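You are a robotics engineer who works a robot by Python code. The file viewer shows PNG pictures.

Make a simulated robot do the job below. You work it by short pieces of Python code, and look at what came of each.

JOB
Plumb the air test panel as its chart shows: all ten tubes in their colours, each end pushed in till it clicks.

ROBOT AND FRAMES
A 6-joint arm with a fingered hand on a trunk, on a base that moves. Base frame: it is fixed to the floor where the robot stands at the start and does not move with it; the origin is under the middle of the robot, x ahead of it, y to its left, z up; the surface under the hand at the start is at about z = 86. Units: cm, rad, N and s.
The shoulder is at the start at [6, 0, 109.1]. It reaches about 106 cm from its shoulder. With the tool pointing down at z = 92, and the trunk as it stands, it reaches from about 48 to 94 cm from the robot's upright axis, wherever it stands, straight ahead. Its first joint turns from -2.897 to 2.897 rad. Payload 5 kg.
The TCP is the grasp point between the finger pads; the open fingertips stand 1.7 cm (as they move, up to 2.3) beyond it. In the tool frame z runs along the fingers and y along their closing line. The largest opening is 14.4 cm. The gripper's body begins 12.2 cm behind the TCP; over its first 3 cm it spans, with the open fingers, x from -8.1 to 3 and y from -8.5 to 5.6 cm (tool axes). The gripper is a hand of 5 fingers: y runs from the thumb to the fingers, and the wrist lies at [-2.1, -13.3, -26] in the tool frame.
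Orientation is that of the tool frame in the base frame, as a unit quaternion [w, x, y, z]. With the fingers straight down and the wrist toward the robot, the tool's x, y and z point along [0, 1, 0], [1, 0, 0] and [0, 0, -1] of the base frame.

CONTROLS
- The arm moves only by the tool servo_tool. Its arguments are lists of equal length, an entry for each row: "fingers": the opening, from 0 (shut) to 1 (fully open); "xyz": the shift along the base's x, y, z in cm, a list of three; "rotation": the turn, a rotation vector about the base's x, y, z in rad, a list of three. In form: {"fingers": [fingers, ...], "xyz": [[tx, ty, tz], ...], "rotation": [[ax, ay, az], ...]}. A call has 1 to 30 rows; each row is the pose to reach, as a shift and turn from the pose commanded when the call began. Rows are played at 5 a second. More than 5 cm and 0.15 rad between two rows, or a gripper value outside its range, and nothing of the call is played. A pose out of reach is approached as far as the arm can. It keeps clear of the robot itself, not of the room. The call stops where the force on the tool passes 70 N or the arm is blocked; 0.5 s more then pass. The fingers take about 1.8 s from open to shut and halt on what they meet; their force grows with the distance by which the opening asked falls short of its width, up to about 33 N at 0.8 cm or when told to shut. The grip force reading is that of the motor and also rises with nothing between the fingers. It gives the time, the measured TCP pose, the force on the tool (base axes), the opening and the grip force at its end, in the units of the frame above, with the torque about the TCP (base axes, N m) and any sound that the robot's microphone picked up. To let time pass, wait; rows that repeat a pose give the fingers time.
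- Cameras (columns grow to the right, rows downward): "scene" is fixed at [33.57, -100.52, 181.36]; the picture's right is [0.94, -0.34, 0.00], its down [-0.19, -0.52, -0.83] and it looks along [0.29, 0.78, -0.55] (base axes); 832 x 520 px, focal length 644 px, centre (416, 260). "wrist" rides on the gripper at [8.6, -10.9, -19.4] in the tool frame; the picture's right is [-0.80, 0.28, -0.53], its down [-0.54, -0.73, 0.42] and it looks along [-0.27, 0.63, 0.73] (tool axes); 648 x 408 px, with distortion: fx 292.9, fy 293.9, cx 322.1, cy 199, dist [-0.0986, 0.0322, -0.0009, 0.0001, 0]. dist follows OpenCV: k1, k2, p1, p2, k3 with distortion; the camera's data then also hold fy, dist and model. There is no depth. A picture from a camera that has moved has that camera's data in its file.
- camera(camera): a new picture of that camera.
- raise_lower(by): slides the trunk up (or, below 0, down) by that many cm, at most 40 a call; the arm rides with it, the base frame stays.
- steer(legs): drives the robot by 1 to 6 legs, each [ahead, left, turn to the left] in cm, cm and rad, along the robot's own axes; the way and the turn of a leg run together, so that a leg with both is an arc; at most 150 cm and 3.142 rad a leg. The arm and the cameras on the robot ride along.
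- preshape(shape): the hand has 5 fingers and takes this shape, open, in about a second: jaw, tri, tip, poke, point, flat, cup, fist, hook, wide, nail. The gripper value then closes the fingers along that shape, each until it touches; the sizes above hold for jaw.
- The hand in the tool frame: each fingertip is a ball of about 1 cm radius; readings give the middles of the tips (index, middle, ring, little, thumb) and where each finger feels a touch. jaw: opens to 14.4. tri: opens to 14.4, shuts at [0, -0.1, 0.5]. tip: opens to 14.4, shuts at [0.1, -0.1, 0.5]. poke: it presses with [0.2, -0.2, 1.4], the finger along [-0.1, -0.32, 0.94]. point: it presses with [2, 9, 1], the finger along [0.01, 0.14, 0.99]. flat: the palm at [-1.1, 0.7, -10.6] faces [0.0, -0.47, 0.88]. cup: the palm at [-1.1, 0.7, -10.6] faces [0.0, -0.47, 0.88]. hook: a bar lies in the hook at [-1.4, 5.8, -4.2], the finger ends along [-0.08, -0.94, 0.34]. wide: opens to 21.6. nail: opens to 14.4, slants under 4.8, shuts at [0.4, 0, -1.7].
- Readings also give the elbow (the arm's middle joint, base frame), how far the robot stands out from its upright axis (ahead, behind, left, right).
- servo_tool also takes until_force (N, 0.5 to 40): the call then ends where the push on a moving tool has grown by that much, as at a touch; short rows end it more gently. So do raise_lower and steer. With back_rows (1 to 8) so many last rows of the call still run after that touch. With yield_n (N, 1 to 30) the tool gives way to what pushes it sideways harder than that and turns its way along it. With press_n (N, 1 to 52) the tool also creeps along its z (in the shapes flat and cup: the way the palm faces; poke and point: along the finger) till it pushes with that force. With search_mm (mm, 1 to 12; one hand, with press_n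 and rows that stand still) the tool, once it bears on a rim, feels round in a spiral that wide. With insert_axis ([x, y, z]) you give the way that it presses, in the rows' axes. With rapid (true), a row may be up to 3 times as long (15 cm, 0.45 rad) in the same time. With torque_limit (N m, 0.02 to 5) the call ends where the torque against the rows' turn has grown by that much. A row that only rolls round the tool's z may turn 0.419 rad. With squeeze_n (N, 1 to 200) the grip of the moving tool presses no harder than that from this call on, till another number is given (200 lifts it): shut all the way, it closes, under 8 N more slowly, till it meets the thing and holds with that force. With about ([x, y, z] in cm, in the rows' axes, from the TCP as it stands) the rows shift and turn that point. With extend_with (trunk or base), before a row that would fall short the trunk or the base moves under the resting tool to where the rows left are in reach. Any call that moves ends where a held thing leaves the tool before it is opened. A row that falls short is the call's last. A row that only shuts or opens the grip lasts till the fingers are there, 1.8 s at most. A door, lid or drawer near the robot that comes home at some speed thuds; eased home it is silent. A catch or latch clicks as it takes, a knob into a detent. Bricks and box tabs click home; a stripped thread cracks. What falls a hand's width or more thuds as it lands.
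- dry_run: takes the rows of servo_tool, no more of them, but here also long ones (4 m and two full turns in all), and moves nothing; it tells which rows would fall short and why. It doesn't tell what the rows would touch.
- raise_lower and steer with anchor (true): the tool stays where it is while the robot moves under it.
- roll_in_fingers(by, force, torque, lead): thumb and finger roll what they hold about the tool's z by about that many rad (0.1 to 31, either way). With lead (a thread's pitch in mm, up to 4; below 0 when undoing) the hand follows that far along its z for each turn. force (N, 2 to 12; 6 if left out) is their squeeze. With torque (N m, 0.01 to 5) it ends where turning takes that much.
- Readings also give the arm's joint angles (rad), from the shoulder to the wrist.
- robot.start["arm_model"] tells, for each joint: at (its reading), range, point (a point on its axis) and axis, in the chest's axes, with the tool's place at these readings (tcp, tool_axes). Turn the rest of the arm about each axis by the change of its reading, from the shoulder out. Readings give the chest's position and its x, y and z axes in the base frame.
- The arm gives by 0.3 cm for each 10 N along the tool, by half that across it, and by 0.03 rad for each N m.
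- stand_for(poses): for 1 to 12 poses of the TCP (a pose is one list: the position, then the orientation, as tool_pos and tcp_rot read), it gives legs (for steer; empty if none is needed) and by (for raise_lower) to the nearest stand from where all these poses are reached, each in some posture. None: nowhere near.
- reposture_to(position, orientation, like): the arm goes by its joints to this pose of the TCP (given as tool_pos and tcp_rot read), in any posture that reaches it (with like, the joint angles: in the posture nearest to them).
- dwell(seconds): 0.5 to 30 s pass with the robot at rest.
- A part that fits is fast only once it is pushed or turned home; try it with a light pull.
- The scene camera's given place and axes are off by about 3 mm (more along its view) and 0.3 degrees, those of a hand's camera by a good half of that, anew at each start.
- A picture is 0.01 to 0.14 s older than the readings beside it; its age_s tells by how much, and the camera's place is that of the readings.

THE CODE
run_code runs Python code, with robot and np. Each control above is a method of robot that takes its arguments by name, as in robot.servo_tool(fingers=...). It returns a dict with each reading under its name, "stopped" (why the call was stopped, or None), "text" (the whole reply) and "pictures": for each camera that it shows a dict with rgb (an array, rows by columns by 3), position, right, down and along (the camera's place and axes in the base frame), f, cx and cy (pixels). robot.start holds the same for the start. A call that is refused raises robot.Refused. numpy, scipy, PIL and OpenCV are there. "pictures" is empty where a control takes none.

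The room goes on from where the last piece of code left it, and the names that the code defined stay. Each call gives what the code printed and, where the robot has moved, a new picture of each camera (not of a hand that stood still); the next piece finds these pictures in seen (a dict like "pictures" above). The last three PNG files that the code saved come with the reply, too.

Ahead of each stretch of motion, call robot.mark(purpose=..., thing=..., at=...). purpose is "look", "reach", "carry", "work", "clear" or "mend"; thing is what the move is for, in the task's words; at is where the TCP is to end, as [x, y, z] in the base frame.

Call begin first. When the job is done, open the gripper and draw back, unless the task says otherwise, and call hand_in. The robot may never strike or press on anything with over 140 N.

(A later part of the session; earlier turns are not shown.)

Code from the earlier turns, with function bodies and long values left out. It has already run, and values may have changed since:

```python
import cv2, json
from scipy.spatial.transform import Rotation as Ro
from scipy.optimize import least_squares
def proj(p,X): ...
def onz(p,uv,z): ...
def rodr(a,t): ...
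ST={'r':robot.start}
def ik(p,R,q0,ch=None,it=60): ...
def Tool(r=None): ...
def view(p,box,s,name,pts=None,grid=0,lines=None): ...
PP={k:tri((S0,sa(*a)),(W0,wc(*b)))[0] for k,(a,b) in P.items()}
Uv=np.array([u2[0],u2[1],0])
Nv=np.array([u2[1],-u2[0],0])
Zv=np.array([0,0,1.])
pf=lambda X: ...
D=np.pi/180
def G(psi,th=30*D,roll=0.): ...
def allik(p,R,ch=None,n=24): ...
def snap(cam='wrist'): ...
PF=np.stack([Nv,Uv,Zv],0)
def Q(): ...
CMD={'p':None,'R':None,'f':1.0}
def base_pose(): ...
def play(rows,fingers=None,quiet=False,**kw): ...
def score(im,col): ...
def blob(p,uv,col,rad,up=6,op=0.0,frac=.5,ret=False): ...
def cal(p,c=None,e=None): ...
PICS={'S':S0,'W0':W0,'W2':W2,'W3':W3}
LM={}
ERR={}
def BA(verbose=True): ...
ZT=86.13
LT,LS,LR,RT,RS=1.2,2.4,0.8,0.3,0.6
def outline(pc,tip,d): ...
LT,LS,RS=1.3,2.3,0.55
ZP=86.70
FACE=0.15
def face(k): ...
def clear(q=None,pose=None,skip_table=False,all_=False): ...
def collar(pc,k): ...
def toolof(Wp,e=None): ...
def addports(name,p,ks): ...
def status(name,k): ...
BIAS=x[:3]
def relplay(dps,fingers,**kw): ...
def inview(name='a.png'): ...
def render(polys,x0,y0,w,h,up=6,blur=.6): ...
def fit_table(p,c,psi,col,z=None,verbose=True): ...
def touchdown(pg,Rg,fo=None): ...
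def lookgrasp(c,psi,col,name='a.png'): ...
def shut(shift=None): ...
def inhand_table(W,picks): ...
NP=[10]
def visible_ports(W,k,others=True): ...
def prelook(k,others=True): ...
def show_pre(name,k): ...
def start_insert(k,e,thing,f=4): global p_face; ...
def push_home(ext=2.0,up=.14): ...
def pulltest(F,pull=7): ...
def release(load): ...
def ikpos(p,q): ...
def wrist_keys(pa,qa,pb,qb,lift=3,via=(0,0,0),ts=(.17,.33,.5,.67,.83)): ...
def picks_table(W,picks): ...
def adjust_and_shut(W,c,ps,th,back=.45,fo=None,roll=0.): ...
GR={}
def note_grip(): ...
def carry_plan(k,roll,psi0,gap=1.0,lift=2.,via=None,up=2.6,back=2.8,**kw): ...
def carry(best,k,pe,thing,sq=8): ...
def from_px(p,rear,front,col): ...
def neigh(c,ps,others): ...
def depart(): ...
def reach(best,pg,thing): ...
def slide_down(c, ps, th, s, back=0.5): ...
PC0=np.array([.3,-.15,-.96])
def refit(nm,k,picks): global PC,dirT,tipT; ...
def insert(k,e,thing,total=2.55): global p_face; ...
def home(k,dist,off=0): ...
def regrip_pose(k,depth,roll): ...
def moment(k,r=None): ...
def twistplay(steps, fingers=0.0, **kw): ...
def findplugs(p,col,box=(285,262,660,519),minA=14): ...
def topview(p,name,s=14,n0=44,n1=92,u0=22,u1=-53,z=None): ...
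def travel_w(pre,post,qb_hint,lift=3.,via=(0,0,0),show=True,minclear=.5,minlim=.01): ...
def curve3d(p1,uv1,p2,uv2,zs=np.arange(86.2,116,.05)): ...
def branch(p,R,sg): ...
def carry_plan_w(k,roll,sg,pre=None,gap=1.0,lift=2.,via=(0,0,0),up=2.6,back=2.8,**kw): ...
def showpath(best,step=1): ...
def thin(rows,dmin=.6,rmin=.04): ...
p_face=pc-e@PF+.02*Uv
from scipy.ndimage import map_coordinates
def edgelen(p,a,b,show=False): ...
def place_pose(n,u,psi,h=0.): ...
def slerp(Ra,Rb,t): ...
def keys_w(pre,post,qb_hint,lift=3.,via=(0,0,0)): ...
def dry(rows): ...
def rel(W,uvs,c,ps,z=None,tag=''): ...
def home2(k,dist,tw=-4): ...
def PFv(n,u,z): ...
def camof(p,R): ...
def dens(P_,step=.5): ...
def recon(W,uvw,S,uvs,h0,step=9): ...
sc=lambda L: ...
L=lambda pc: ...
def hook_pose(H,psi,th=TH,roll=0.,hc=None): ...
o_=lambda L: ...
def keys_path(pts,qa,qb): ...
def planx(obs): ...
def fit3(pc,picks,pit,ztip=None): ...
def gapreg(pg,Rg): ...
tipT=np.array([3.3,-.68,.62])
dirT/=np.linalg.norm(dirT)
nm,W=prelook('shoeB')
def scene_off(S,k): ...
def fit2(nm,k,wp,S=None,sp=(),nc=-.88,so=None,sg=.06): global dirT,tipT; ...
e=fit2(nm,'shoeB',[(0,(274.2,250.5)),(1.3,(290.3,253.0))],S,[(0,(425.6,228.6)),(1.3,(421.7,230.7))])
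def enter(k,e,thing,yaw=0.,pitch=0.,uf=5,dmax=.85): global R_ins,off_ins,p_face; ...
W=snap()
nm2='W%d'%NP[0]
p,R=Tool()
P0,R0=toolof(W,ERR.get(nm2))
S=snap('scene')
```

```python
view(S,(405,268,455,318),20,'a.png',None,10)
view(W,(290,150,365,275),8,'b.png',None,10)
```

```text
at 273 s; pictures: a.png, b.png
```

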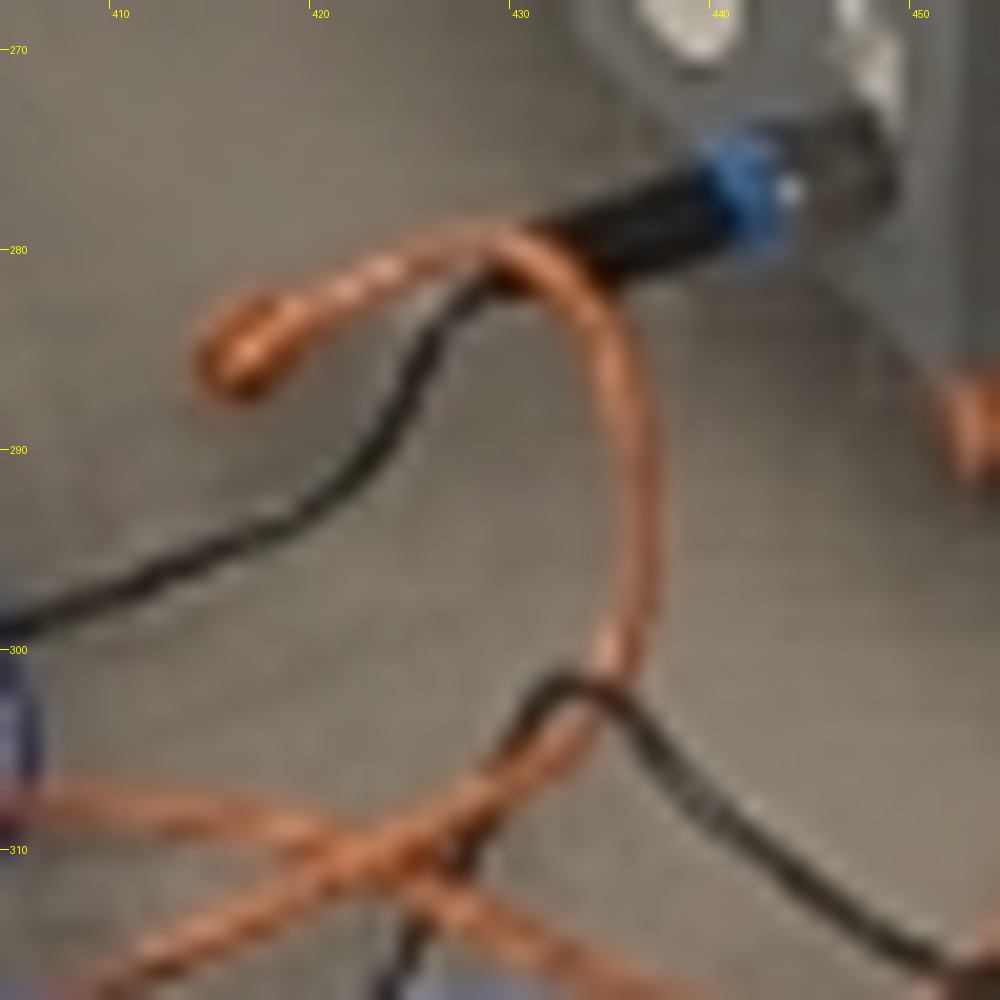

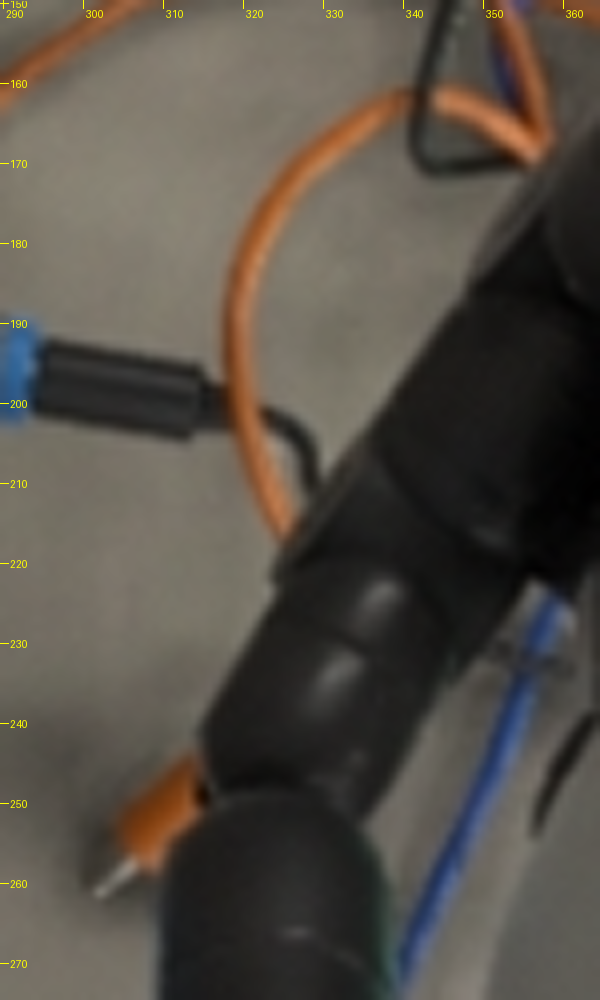

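```python
Wc=cal(W,e=ERR.get(nm2));Sc=cal(S);so=scene_off(S,'reg');print(so)
def mkp(x): return np.array([x[0],x[1],ZT+.3*np.cos(x[3])]),np.array([np.cos(x[2])*np.cos(x[3]),np.sin(x[2])*np.cos(x[3]),-np.sin(x[3])])
def res(x):
    t,d=mkp(x);return np.r_[proj(Wc,t)-[301.5,261.2],proj(Wc,t-1.3*d)-[306.4,256.4],proj(Wc,t-3.3*d)[1]-247.5,2*(proj(Sc,t-2.45*d)-[416.8,285.1]),proj(Sc,t-4.4*d)-[417.3,284.8]]
s=least_squares(res,[79,24,1.2,.6]);t1,d1=mkp(s.x);print(pf(t1),s.x[2:]/D,s.fun.round(1),'centre',pf(t1-2.45*d1))
view(W,(285,225,335,275),18,'a.png',None,10,outline(Wc,t1,d1));view(S,(405,268,455,318),16,'b.png',None,10,outline(Sc,t1,d1))
Cv=curve3d(W,[(326,217),(321,205),(318.5,192),(322,176),(330,167),(342,162),(350,164),(357,169)],S,[(417,285),(420,283),(424,281),(429,279.6),(433,282),(435.5,287),(436.5,294),(435.5,301),(433,305),(428,308),(423,311)])
```

```text
[ 0.32 -0.4 ]
[82.96 11.66 86.4 ] [63.87 25.09] [-0.9  1.   0.6 -0.5 -1.7 -0.3 -1.8 -1.4  0.8] centre [81.66  9.86 87.44]
(326, 217) [80.9  5.7 91. ] 0.0
(321, 205) [81.7  4.5 92. ] 0.0
(318.5, 192) [82.1  2.1 86.4] 0.1
(322, 176) [82.1  0.7 90.1] 0.7
(330, 167) [81.3 -0.4 91. ] 0.3
(342, 162) [79.8 -1.6 89.7] 0.0
(350, 164) [79.5  0.2 95.5] 0.0
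(357, 169) [77.6 -1.4 88.5] 0.0
at 273 s; pictures: a.png, b.png
```

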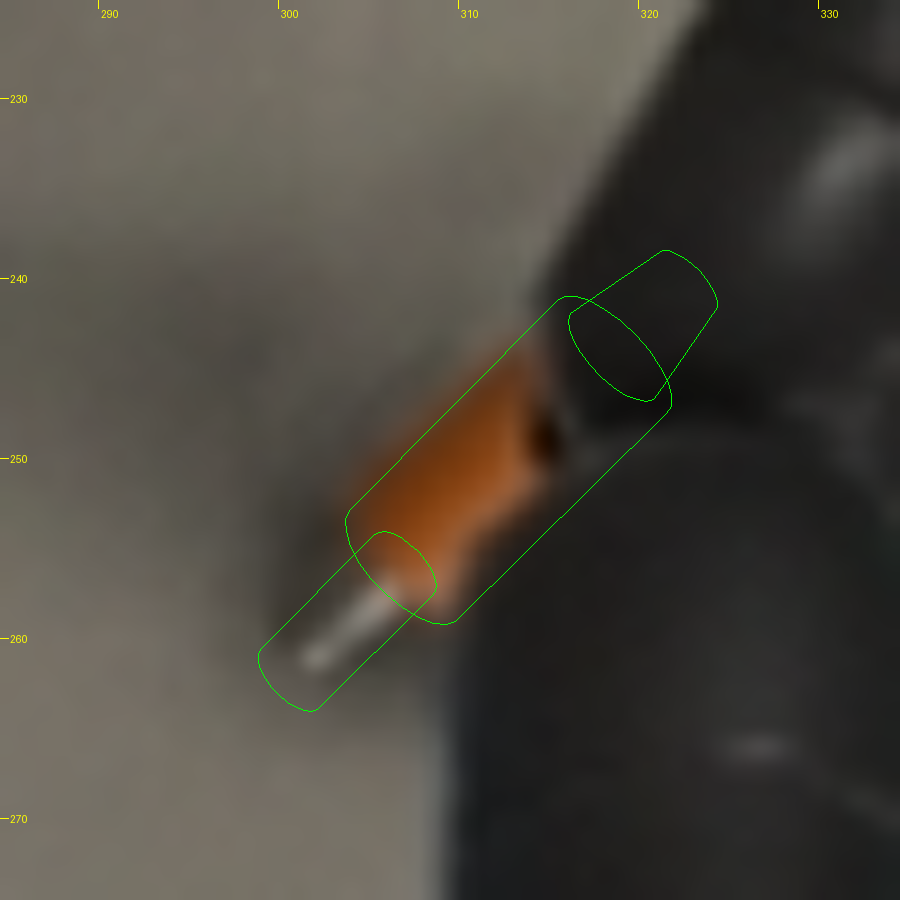

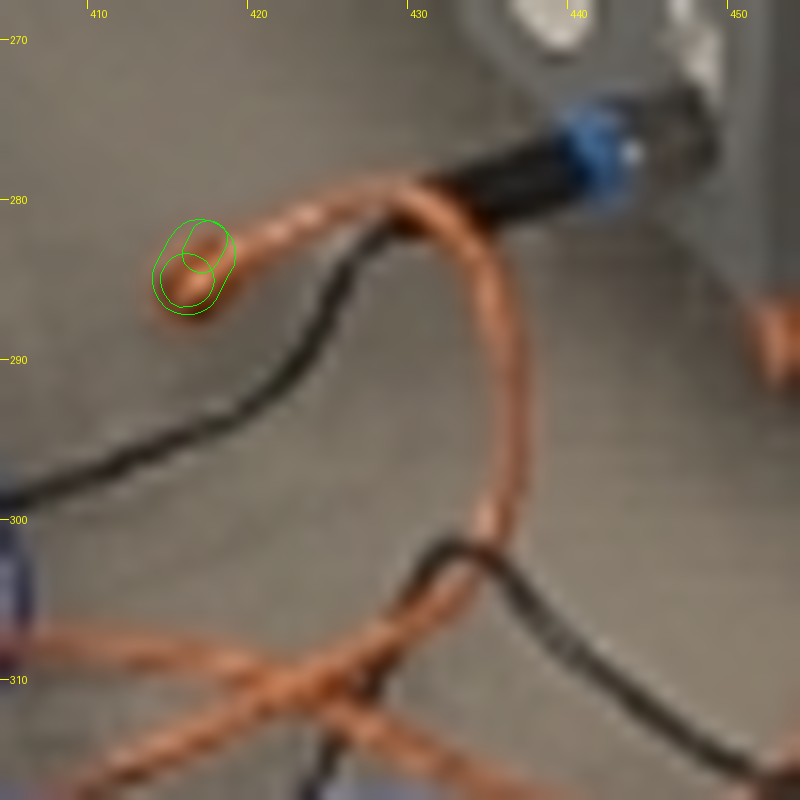

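```python
view(S,(365,255,445,345),12,'a.png',None,10)
view(W,(270,200,380,360),7,'b.png',None,10)
print('cam',pf(Wc['position']))
for uv in [(289,342),(297,346),(316,323),(303,334),(308,337)]:
    print(uv,[pf(onz(Wc,uv,z)).round(1).tolist() for z in (86.3,83,80,77)])
for uv in [(340,270),(348,245),(357,224),(347,284)]:
    print(uv,[pf(onz(Wc,uv,z)).round(1).tolist() for z in (86.3,87.3,88.3)])
W1_=PICS[nm];view(W1_,(270,200,380,360),7,'c.png',None,10)
```

```text
cam [ 83.06   9.11 125.44]
(289, 342) [[82.9, 21.9, 86.3], [82.8, 23.0, 83.0], [82.8, 24.0, 80.0], [82.8, 25.0, 77.0]]
(297, 346) [[81.8, 22.3, 86.3], [81.7, 23.4, 83.0], [81.6, 24.4, 80.0], [81.5, 25.4, 77.0]]
(316, 323) [[79.8, 19.1, 86.3], [79.5, 19.9, 83.0], [79.3, 20.7, 80.0], [79.0, 21.4, 77.0]]
(303, 334) [[81.2, 20.7, 86.3], [81.1, 21.6, 83.0], [80.9, 22.5, 80.0], [80.8, 23.4, 77.0]]
(308, 337) [[80.5, 21.0, 86.3], [80.3, 22.0, 83.0], [80.1, 22.9, 80.0], [79.9, 23.8, 77.0]]
(340, 270) [[77.7, 11.9, 86.3], [77.8, 11.8, 87.3], [77.9, 11.8, 88.3]]
(348, 245) [[77.1, 8.5, 86.3], [77.2, 8.5, 87.3], [77.4, 8.6, 88.3]]
(357, 224) [[76.2, 5.6, 86.3], [76.4, 5.7, 87.3], [76.6, 5.8, 88.3]]
(347, 284) [[76.5, 13.6, 86.3], [76.7, 13.5, 87.3], [76.8, 13.4, 88.3]]
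at 273 s; pictures: a.png, b.png, c.png
```

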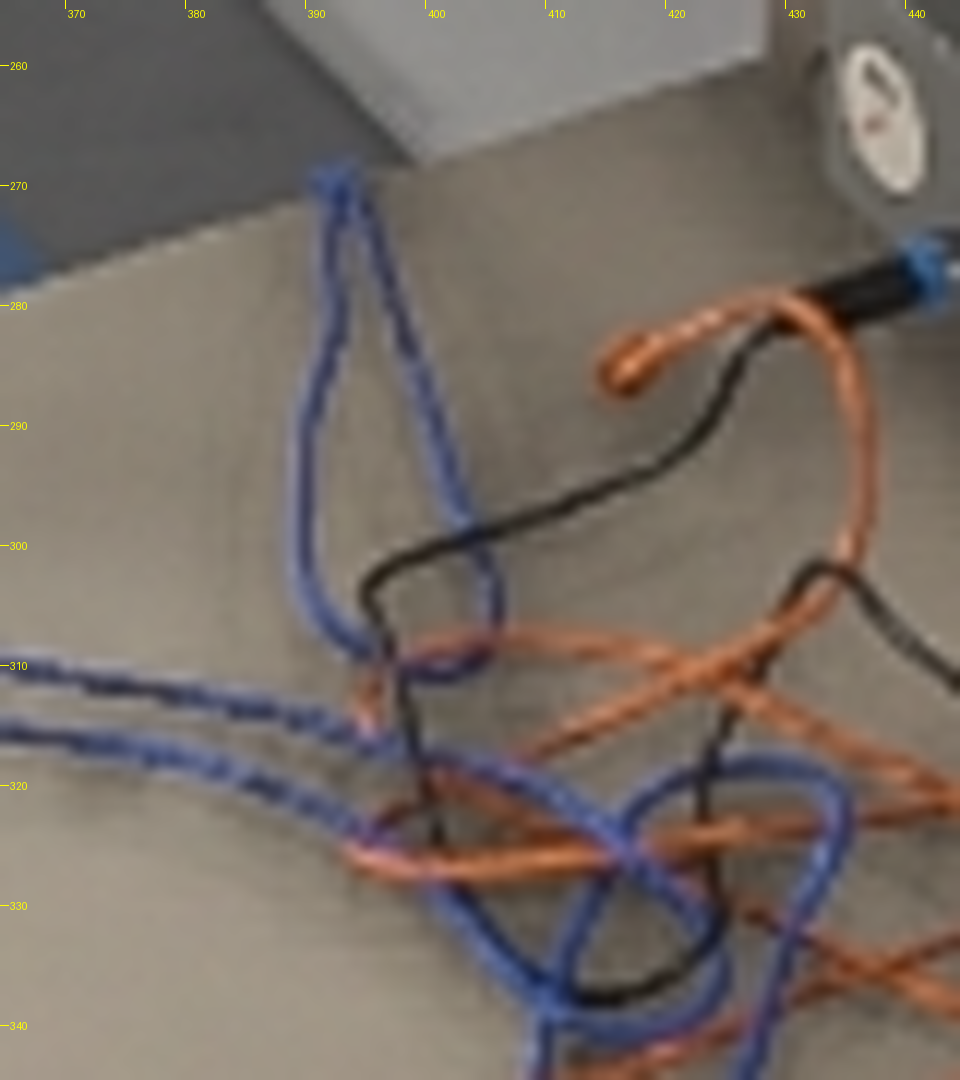

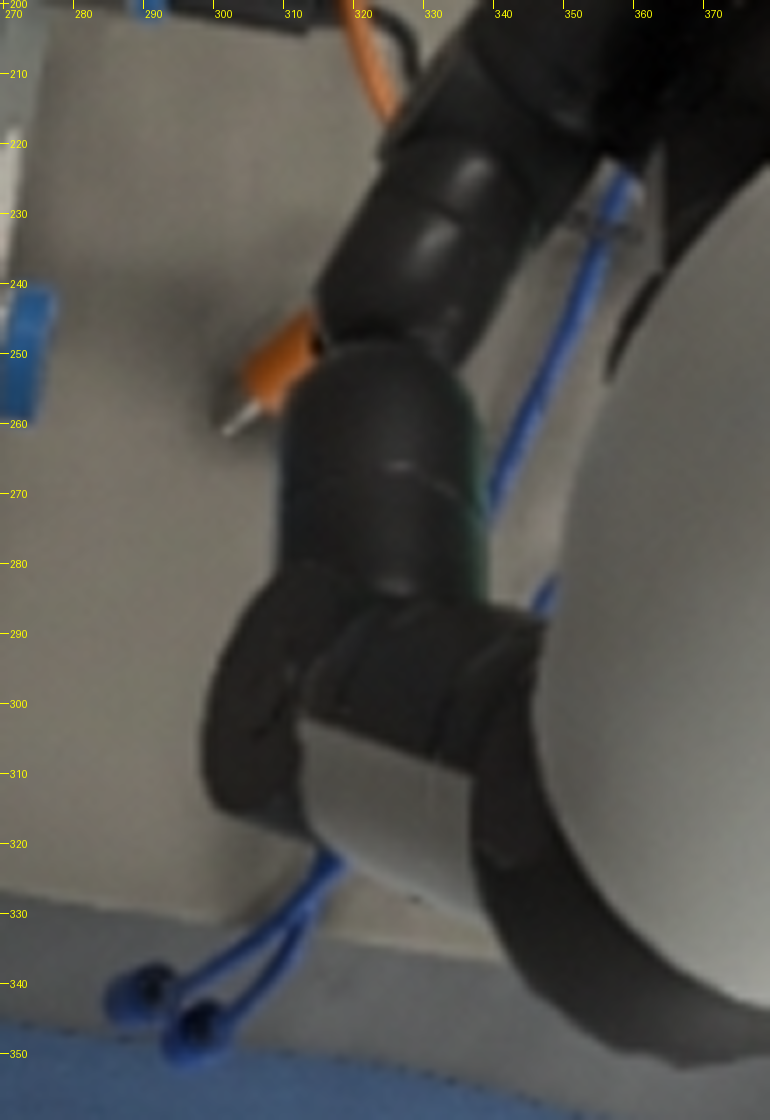

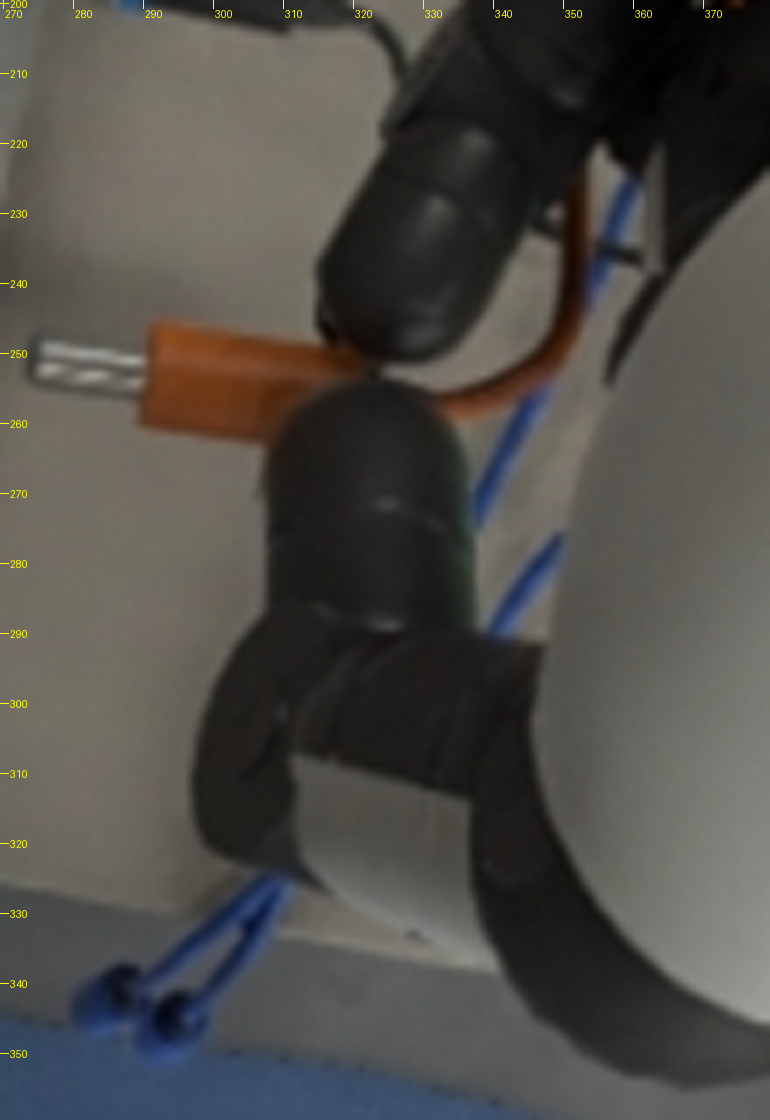

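```python
def ridge(p,pts,col,half=3):
    # refine picks across the tube
    s=score(p['rgb'],col);pts=np.array(pts,float);out=[]
    for i,uv in enumerate(pts):
        t=pts[min(i+1,len(pts)-1)]-pts[max(i-1,0)];t/=np.linalg.norm(t);n=np.array([-t[1],t[0]]);a=np.linspace(-half,half,41)
        v=np.mean([map_coordinates(s,[(uv+b*t)[1]+a*n[1],(uv+b*t)[0]+a*n[0]],order=1) for b in(-1,0,1)],0);v=np.clip(v-(v.min()+.4*(v.max()-v.min())),0,None);out.append(uv+n*(a*v).sum()/v.sum())
    return np.array(out)
sf=ridge(S,[(394.8,272),(396.5,277),(399,285),(401.5,293),(403,297),(405.5,304)],'blue',2.5);print(sf.round(1))
sn=ridge(S,[(392.5,273),(392.7,279),(391.5,285),(390,291),(389.7,299),(391.5,305)],'blue',2.5);print(sn.round(1))
wf=ridge(W,[(341,268),(344,260),(348.5,248),(352,239),(357,227)],'blue');print(wf.round(1))
Wr=dict(W);curve3d(W,wf,S,sf,zs=np.arange(85,92,.05))
wn=ridge(PICS[nm],[(341,287),(344,282),(347.5,278)],'blue');curve3d(PICS[nm],wn,S,sn,zs=np.arange(85,92,.05))
print([pf(onz(Sc,uv,86.3)).round(1).tolist() for uv in sf]);print([pf(onz(Sc,uv,86.3)).round(1).tolist() for uv in sn])
print(pf(onz(Sc,(392.5,268.7),86.3)),[pf(onz(Sc,uv,ZT)).round(1) for uv in [(380,274.2),(410,265.2)]],[pf(onz(Wc,uv,ZT)).round(1) for uv in [(280,328.5),(330,335.8)]])
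```

```text
[[393.8 272.4]
 [396.2 277.1]
 [399.1 285. ]
 [401.5 293. ]
 [402.8 297.1]
 [405.4 304. ]]
[[393.2 273. ]
 [392.3 279. ]
 [391.6 285. ]
 [390.  291. ]
 [389.6 299. ]
 [391.1 305.1]]
[[341.1 268. ]
 [344.7 260.3]
 [349.9 248.5]
 [353.5 239.6]
 [357.8 227.3]]
[341.09 268.04] [77.7 11.6 87. ] 0.0
[344.68 260.25] [77.4 10.5 86.9] 0.0
[349.92 248.54] [76.9  8.9 86.8] 0.0
[353.53 239.62] [76.5  7.7 86.6] 0.1
[357.79 227.33] [76.1  6.  86.3] 0.1
[342.05 287.63] [76.7 14.  86.3] 0.1
[345.16 282.84] [76.5 13.3 86.8] 0.6
[348.38 278.77] [76.2 12.7 87.3] 0.7
[[79.9, 18.8, 86.3], [79.4, 16.6, 86.3], [78.4, 13.2, 86.3], [77.3, 9.9, 86.3], [76.8, 8.2, 86.3], [76.0, 5.4, 86.3]]
[[79.6, 18.7, 86.3], [78.2, 16.4, 86.3], [76.8, 14.1, 86.3], [75.2, 12.0, 86.3], [73.6, 9.1, 86.3], [72.7, 6.7, 86.3]]
[80.41 20.5  86.3 ] [array([76.5, 20.1, 86.1]), array([85.3, 19.9, 86.1])] [array([84.3, 20.4, 86.1]), array([77.7, 20.5, 86.1])]
at 273 s; pictures: none, as the robot has not moved
```

```python
Hb=PFv(78.25,13.5,ZP)
for psd in (65,75,84):
  for th in (8,14,20):
    Rg=G(psd*D,th*D,0);pg=Hb-Rg@PC0-BIAS
    for q in allik(pg,Rg): print(psd,th,q.round(2),clear(q,skip_table=True))
print(Q())
```

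```text
65 8 [-0.71  0.73  0.    1.71  2.2  -0.69 -0.85] (-3.2, 'board:cam')
65 8 [-0.71  0.73  0.    1.71 -1.29  0.69  1.94] (-3.2, 'board:cam')
65 14 [-0.69  0.7   0.    1.79  1.98 -0.58 -0.64] (-1.4, 'board:cam')
65 14 [-0.69  0.7   0.    1.79 -1.45  0.58  2.2 ] (-1.4, 'board:cam')
65 20 [-0.67  0.68  0.    1.86  1.69 -0.5  -0.35] (0.3, 'board:cam')
65 20 [-0.67  0.68  0.    1.86 -1.7   0.5   2.54] (0.3, 'board:cam')
75 8 [-0.67  0.7   0.    1.76  2.05 -0.53 -0.95] (-2.0, 'board:cam')
75 8 [-0.67  0.7   0.    1.76 -1.36  0.53  1.92] (-2.0, 'board:cam')
75 14 [-0.64  0.68  0.    1.83  1.78 -0.42 -0.69] (-0.1, 'board:cam')
75 14 [-0.64  0.68  0.    1.83 -1.58  0.42  2.23] (-0.1, 'board:cam')
75 20 [-0.61  0.66  0.    1.89  1.37 -0.35 -0.29] (1.0, 'reg:kn2')
75 20 [-0.61  0.66  0.    1.89 -1.95  0.35  2.67] (1.0, 'reg:kn2')
84 8 [-0.63  0.68  0.    1.79  1.9  -0.39 -1.04] (-0.6, 'board:cam')
84 8 [-0.63  0.68  0.    1.79 -1.43  0.39  1.91] (-0.6, 'board:cam')
84 14 [-0.6   0.67  0.    1.85  1.55 -0.28 -0.7 ] (1.2, 'reg:kn2')
84 14 [-0.6   0.67  0.    1.85 -1.74  0.28  2.3 ] (1.2, 'reg:kn2')
84 20 [-0.56  0.66  0.    1.9   0.94 -0.23 -0.09] (0.6, 'reg:kn2')
84 20 [-0.56  0.66  0.    1.9  -2.31  0.23  2.93] (0.6, 'reg:kn2')
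[-0.6   0.56  0.    1.48 -0.68  1.18  2.27]
at 273 s; pictures: none, as the robot has not moved
```

```python
thB=18*D;psB=84*D
Rg=G(psB,thB,0);pg=Hb-Rg@PC0-BIAS
p,R=Tool();pre=[(p,R),(p-1.5*Nv+[0,0,-.3],R)]
post=[(pg+[0,0,6.]-.8*Nv-.5*Uv,Rg),(pg+[0,0,3.],Rg)]
qb=branch(*post[0],+1);print(qb)
for via in (-1.5*Nv-1.0*Uv,-2.5*Nv-2*Uv):
    best=travel_w(pre,post,qb,lift=0.,via=via)
    if best: break
showpath(best)
```

```text
[-0.57  0.52  0.    1.93 -1.61  0.21  2.22]
{'ok': True, 'n': 16, 'lim': 0.56, 'minj6': 0.21, 'clear': (1.7, 'parts:pip'), 'qend': array([-0.57,  0.6 ,  0.  ,  1.9 , -1.84,  0.22,  2.45])}
[ 79.7   9.9 102.1] psi 10 pitch -0 [-0.61  0.53  0.    1.54 -0.68  1.15  2.3 ] (4.7, 'gateB:thb3')
[ 78.9   9.8 101.3] psi 16 pitch 1 [-0.63  0.51  0.    1.61 -0.74  1.08  2.3 ] (6.1, 'gateB:thb3')
[ 78.7   9.9 100.8] psi 22 pitch 2 [-0.65  0.49  0.    1.66 -0.81  1.02  2.29] (5.4, 'post:wrist')
[ 78.3   9.9 100.2] psi 28 pitch 2 [-0.66  0.48  0.    1.71 -0.87  0.96  2.28] (4.8, 'post:wrist')
[77.9 10.  99.5] psi 35 pitch 2 [-0.67  0.47  0.    1.76 -0.94  0.89  2.27] (4.5, 'post:wrist')
[77.5 10.1 98.8] psi 41 pitch 2 [-0.67  0.46  0.    1.81 -1.01  0.82  2.27] (4.6, 'post:wrist')
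[77.2 10.3 98.1] psi 48 pitch 1 [-0.67  0.45  0.    1.85 -1.08  0.75  2.26] (5.0, 'post:wrist')
[77.  10.5 97.3] psi 55 pitch 0 [-0.66  0.45  0.    1.89 -1.15  0.67  2.26] (5.6, 'post:wrist')
[76.9 10.8 96.6] psi 62 pitch -1 [-0.65  0.45  0.    1.92 -1.23  0.6   2.25] (5.6, 'shoeB:kn1')
[76.8 11.1 95.8] psi 68 pitch -2 [-0.64  0.45  0.    1.94 -1.3   0.52  2.24] (4.7, 'shoeB:kn1')
[76.8 11.5 95. ] psi 75 pitch -4 [-0.63  0.46  0.    1.95 -1.38  0.44  2.24] (3.9, 'shoeB:kn1')
[76.9 11.9 94.2] psi 82 pitch -5 [-0.61  0.48  0.    1.96 -1.46  0.36  2.23] (3.2, 'shoeB:kn1')
[77.  12.3 93.7] psi 89 pitch -7 [-0.59  0.49  0.    1.95 -1.52  0.28  2.2 ] (2.6, 'shoeB:kn1')
[77.3 13.  92.5] psi 95 pitch -8 [-0.57  0.52  0.    1.93 -1.62  0.21  2.22] (2.3, 'shoeB:kn1')
[77.8 13.3 90.7] psi 95 pitch -8 [-0.57  0.57  0.    1.91 -1.76  0.22  2.37] (2.0, 'parts:pip')
[78.1 13.4 89.7] psi 95 pitch -8 [-0.57  0.6   0.    1.9  -1.84  0.22  2.45] (1.7, 'parts:pip')
at 273 s; pictures: none, as the robot has not moved
```

```python
robot.mark(purpose='mend',thing='blue tube hanging over the edge',at=pg.tolist());CMD['p']=None
r=play(best[0],.10)
W=snap();W['tool']=toolof(W);Wc=cal(W);P0,R0=W['tool']
view(W,(200,150,400,330),6,'a.png',{'H':proj(Wc,Hb),'PC':proj(Wc,P0+R0@PC0-[0,0,3])},10)
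S=snap('scene');view(S,(365,235,465,345),10,'b.png',None,10)
```

```text
t=276.8 pos=[74.96, 26.21, 88.58] F=[-0.6, -0.3, 0.3] T=[0.03, -0.02, -0.02] w=1.51 g=0.1 q=[-0.572, 0.593, 0.0, 1.897, -1.796, 0.216, 2.409] stop=None | joints allow a turn about the tool's z of: [0.0, 0.0]
at 277 s; pictures: scene, wrist, a.png, b.png
```

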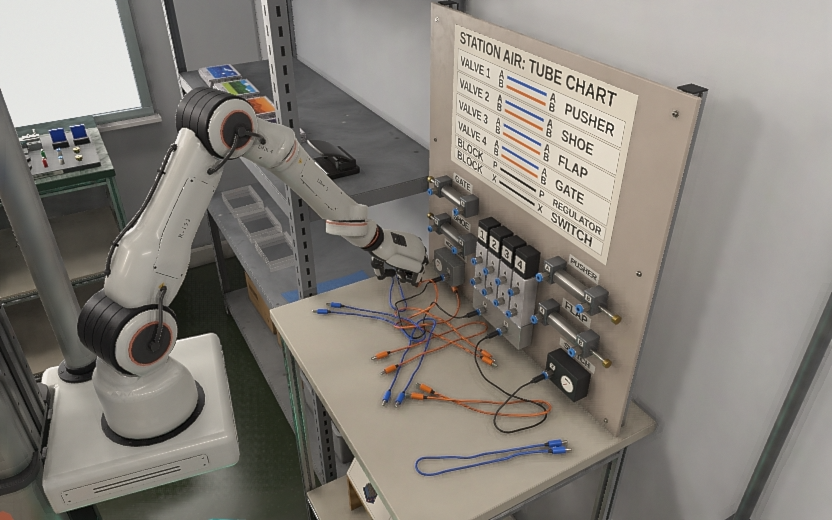

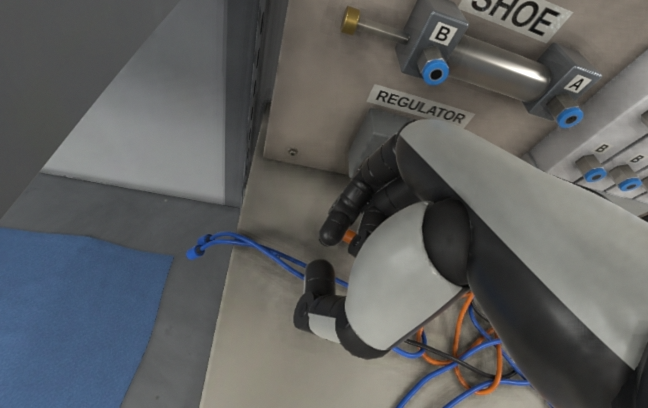

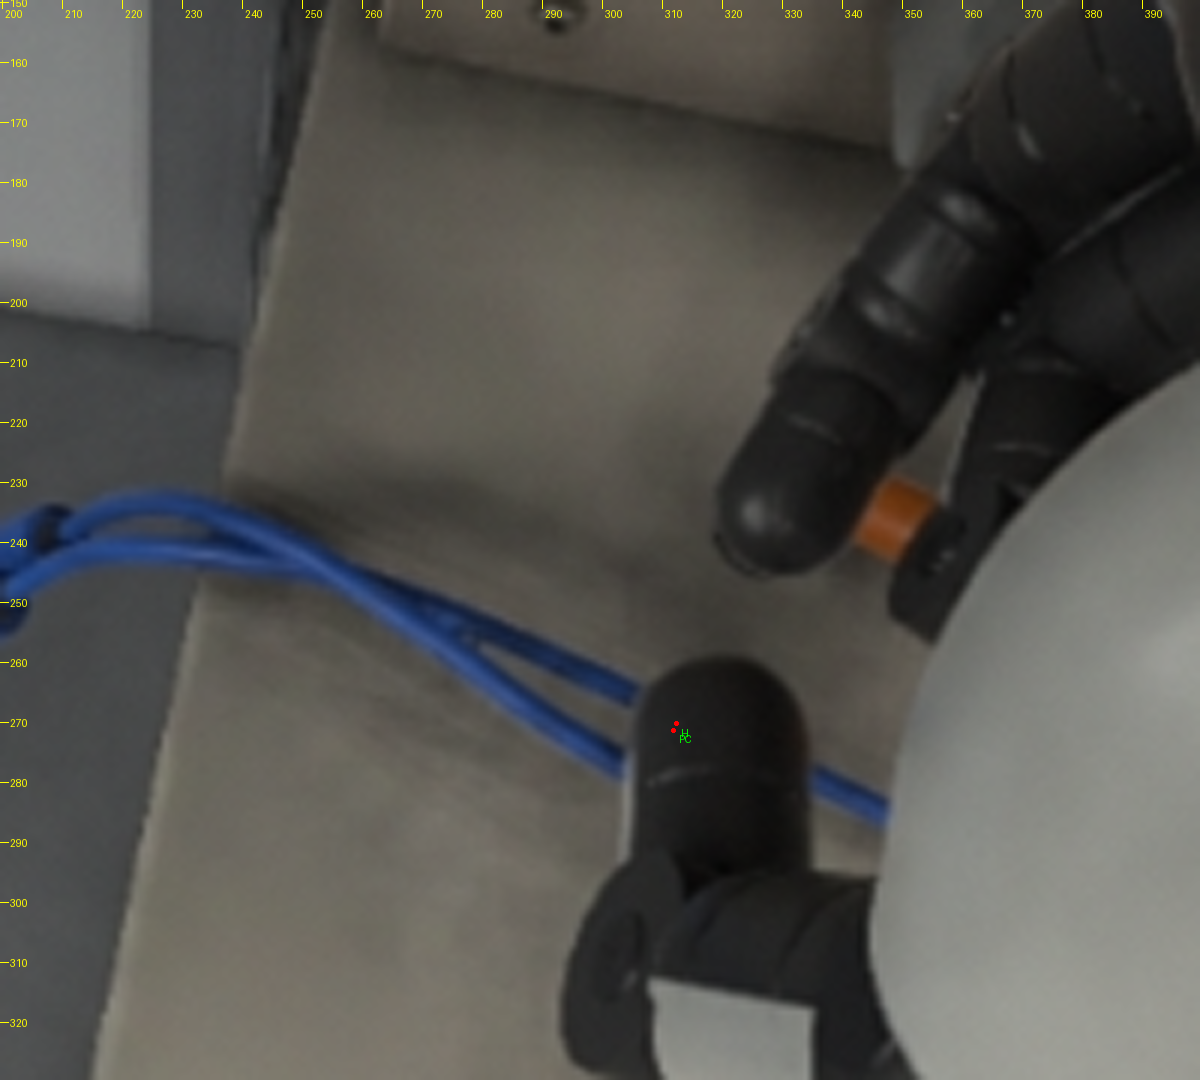

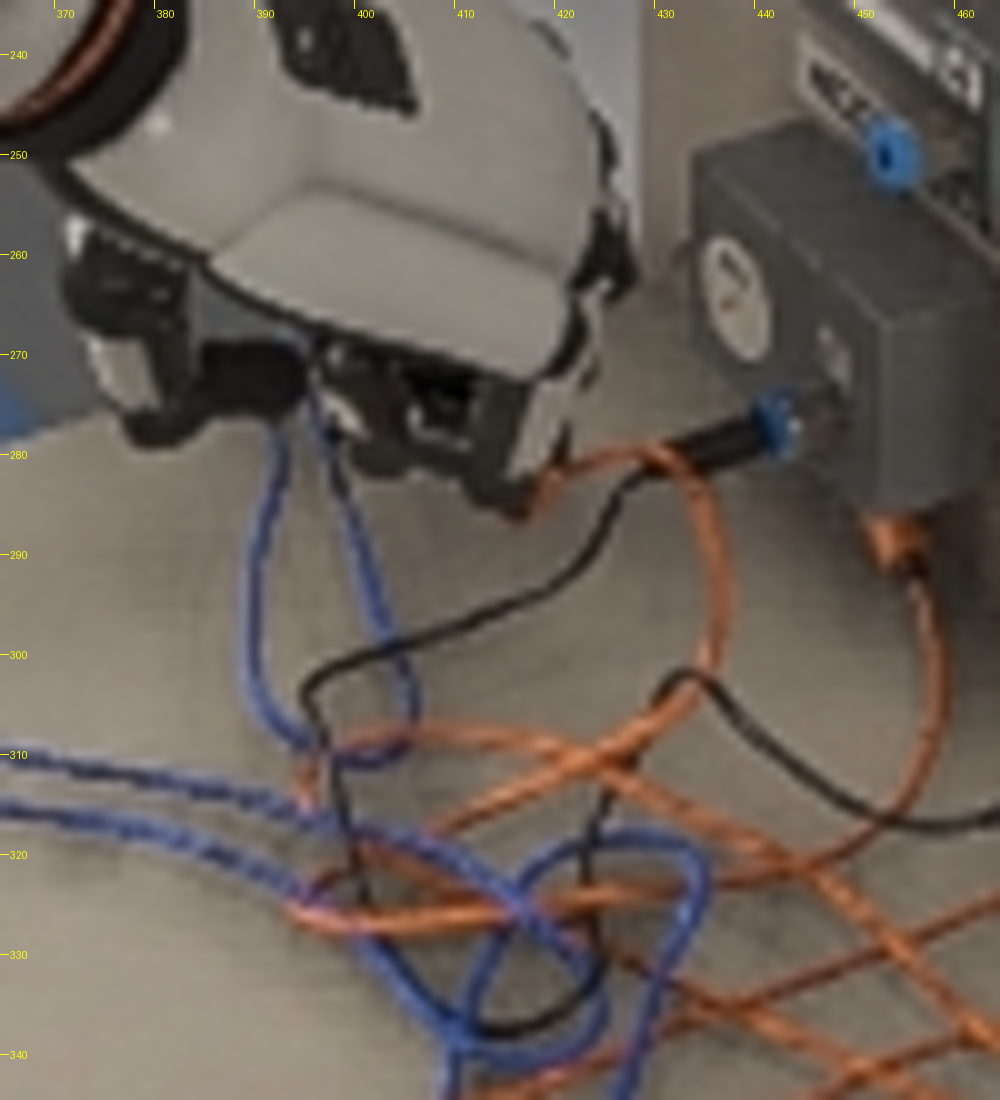

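```python
wf2=ridge(W,[(280,255.3),(290,259.3),(302,264.5)],'blue',3);wf3=ridge(W,[(337,279.8),(341,281.8),(345,284)],'blue',3)
wn2=ridge(W,[(250,241),(262,248.3),(275,257.5),(288,267.3),(301,276.5)],'blue',3)
zs=np.arange(85,92,.02)
print('far');Xf=curve3d(W,np.vstack([wf2,wf3]),S,np.vstack([[393.3,269.5],sf[1:]]),zs)
print('far vs overhead');curve3d(W,wf3,PICS[nm2],wf,zs)
print('near');Xn=curve3d(W,wn2,S,np.vstack([[393.3,269],sn]),zs)
print(ST['r']['fingertips'],[pf(P0+R0@np.array(x)).round(1) for x in ST['r']['fingertips']])
```

```text
far
[280.07 255.13] [79.3 16.4 86.6] 0.0
[290.24 258.73] [78.9 15.5 86.9] 0.0
[302.18 264.08] [78.7 14.4 86.7] 0.0
[336.84 280.11] [77.7 11.2 86.5] 0.0
[340.82 282.14] [77.6 10.8 86.4] 0.0
[344.92 284.15] [77.5 10.5 86.4] 0.0
far vs overhead
[336.84 280.11] [77.6 11.3 86.8] 0.1
[340.82 282.14] [77.5 11.  86.7] 0.0
[344.92 284.15] [77.4 10.6 86.7] 0.0
near
[249.46 241.89] [79.9 19.1 86.9] 0.0
[261.66 248.82] [79.3 18.  87.2] 0.0
[274.85 257.71] [78.7 16.9 87.3] 0.0
[287.73 267.67] [77.9 15.7 87.3] 0.0
[301.14 276.3 ] [77.2 14.6 87.6] 0.0
[[0.42, 1.84, -1.47], [-1.28, -0.47, -6.75], [-3.5, -0.99, -7.9], [-5.13, -1.26, -8.8], [0.26, -1.86, -1.79]] [array([80.1, 13. , 90.2]), array([77. , 10.5, 94.7]), array([75.8,  8.2, 95.1]), array([75.1,  6.5, 95.5]), array([76.4, 13.7, 90.5])]
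at 277 s; pictures: none, as the robot has not moved
```

```python
Hb=PFv(76.1,12.7,ZP);Rg=G(81*D,19*D,0);pg=Hb-Rg@PC0-BIAS;print(pg,clear(ik(pg,Rg,Q())[0],skip_table=True,all_=True))
p,R=Tool();robot.mark(purpose='mend',thing='blue tube hanging over the edge',at=pg.tolist())
rows=[((p+pg)/2+[0,0,1.45],slerp(R,Rg,.5)),(pg+[0,0,2.6],Rg),(pg+[0,0,2.0],Rg),(pg+[0,0,1.4],Rg)]+[(pg+[0,0,z],Rg) for z in np.arange(.9,-.6,-.2)]
r=play(rows,.10,until_force=3)
W=snap();W['tool']=toolof(W);view(W,(240,200,380,320),9,'a.png',None,10);print(r['fingertips'])
```

```text
[72.97 24.95 85.66] [(1.4, 'table:thb2'), (2.0, 'reg:kn2'), (3.4, 'board:cam'), (4.1, 'parts:pip')]
t=280.4 pos=[72.95, 25.13, 85.69] F=[0.9, -0.1, 1.5] T=[-0.02, 0.0, 0.0] w=1.52 g=0.1 q=[-0.586, 0.618, 0.0, 1.969, -2.169, 0.295, 2.81] stop=stopped in row 12: the force on the tool changed by as much as was asked; the commanded pose now lies on the row's line, as far along as the tool got | joints allow a turn about the tool's z of: [0.0, 0.0] | stopped in row 12: the force on the tool changed by as much as was asked; the commanded pose now lies on the row's line, as far along as the tool got
[[0.45, 1.77, -1.63], [-1.28, -0.47, -6.75], [-3.5, -0.99, -7.9], [-5.13, -1.26, -8.8], [0.26, -1.86, -1.79]]
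at 280 s; pictures: scene, wrist, a.png
```

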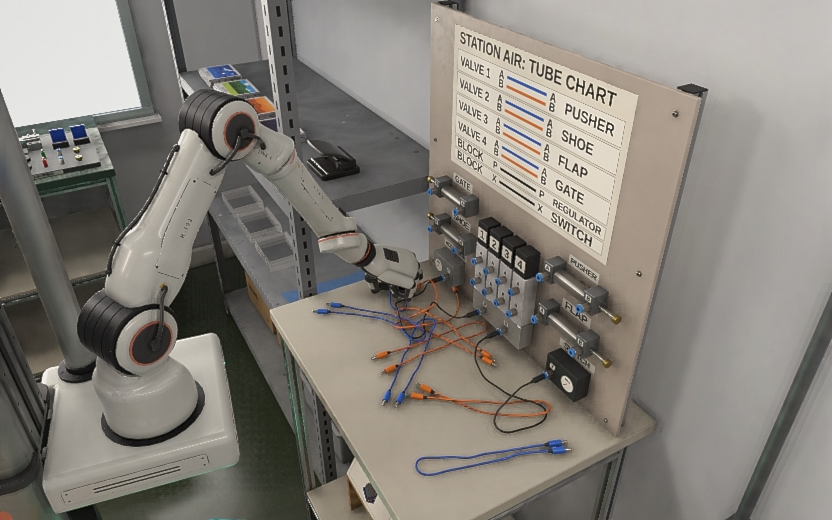

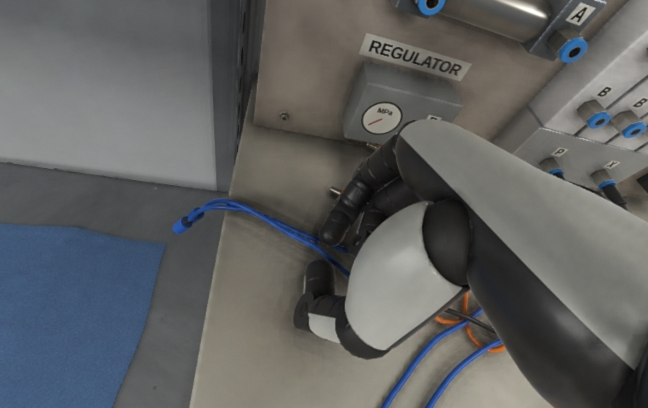

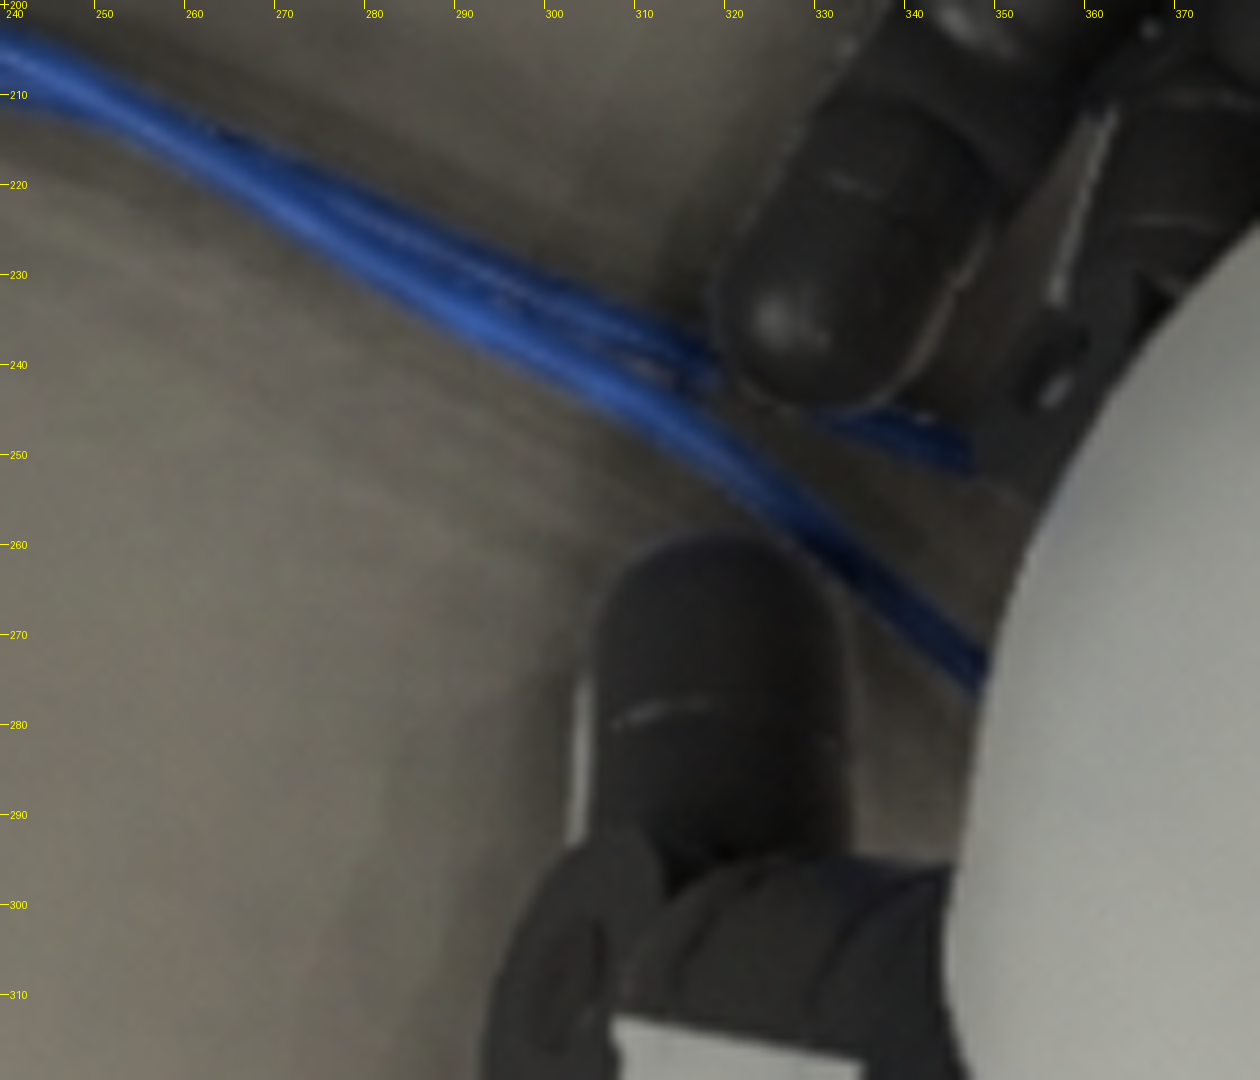

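```python
r=relplay([-.1*Nv]*2,0.0,press_n=3,insert_axis=[0,0,-1],squeeze_n=10);print(r['fingertips'])
W=snap();W['tool']=toolof(W);view(W,(240,200,380,320),9,'a.png',None,10)
```

```text
t=281.3 pos=[72.89, 25.02, 85.74] F=[0.8, -0.8, 2.7] T=[-0.01, -0.02, 0.02] w=0.02 g=0.0 q=[-0.588, 0.616, 0.0, 1.974, -2.171, 0.295, 2.813] stop=None | joints allow a turn about the tool's z of: [0.0, 0.0]
[[0.43, 0.97, -1.44], [-1.28, -0.47, -6.75], [-3.5, -0.99, -7.9], [-5.13, -1.26, -8.8], [0.31, -1.33, -1.7]]
at 281 s; pictures: scene, wrist, a.png
```

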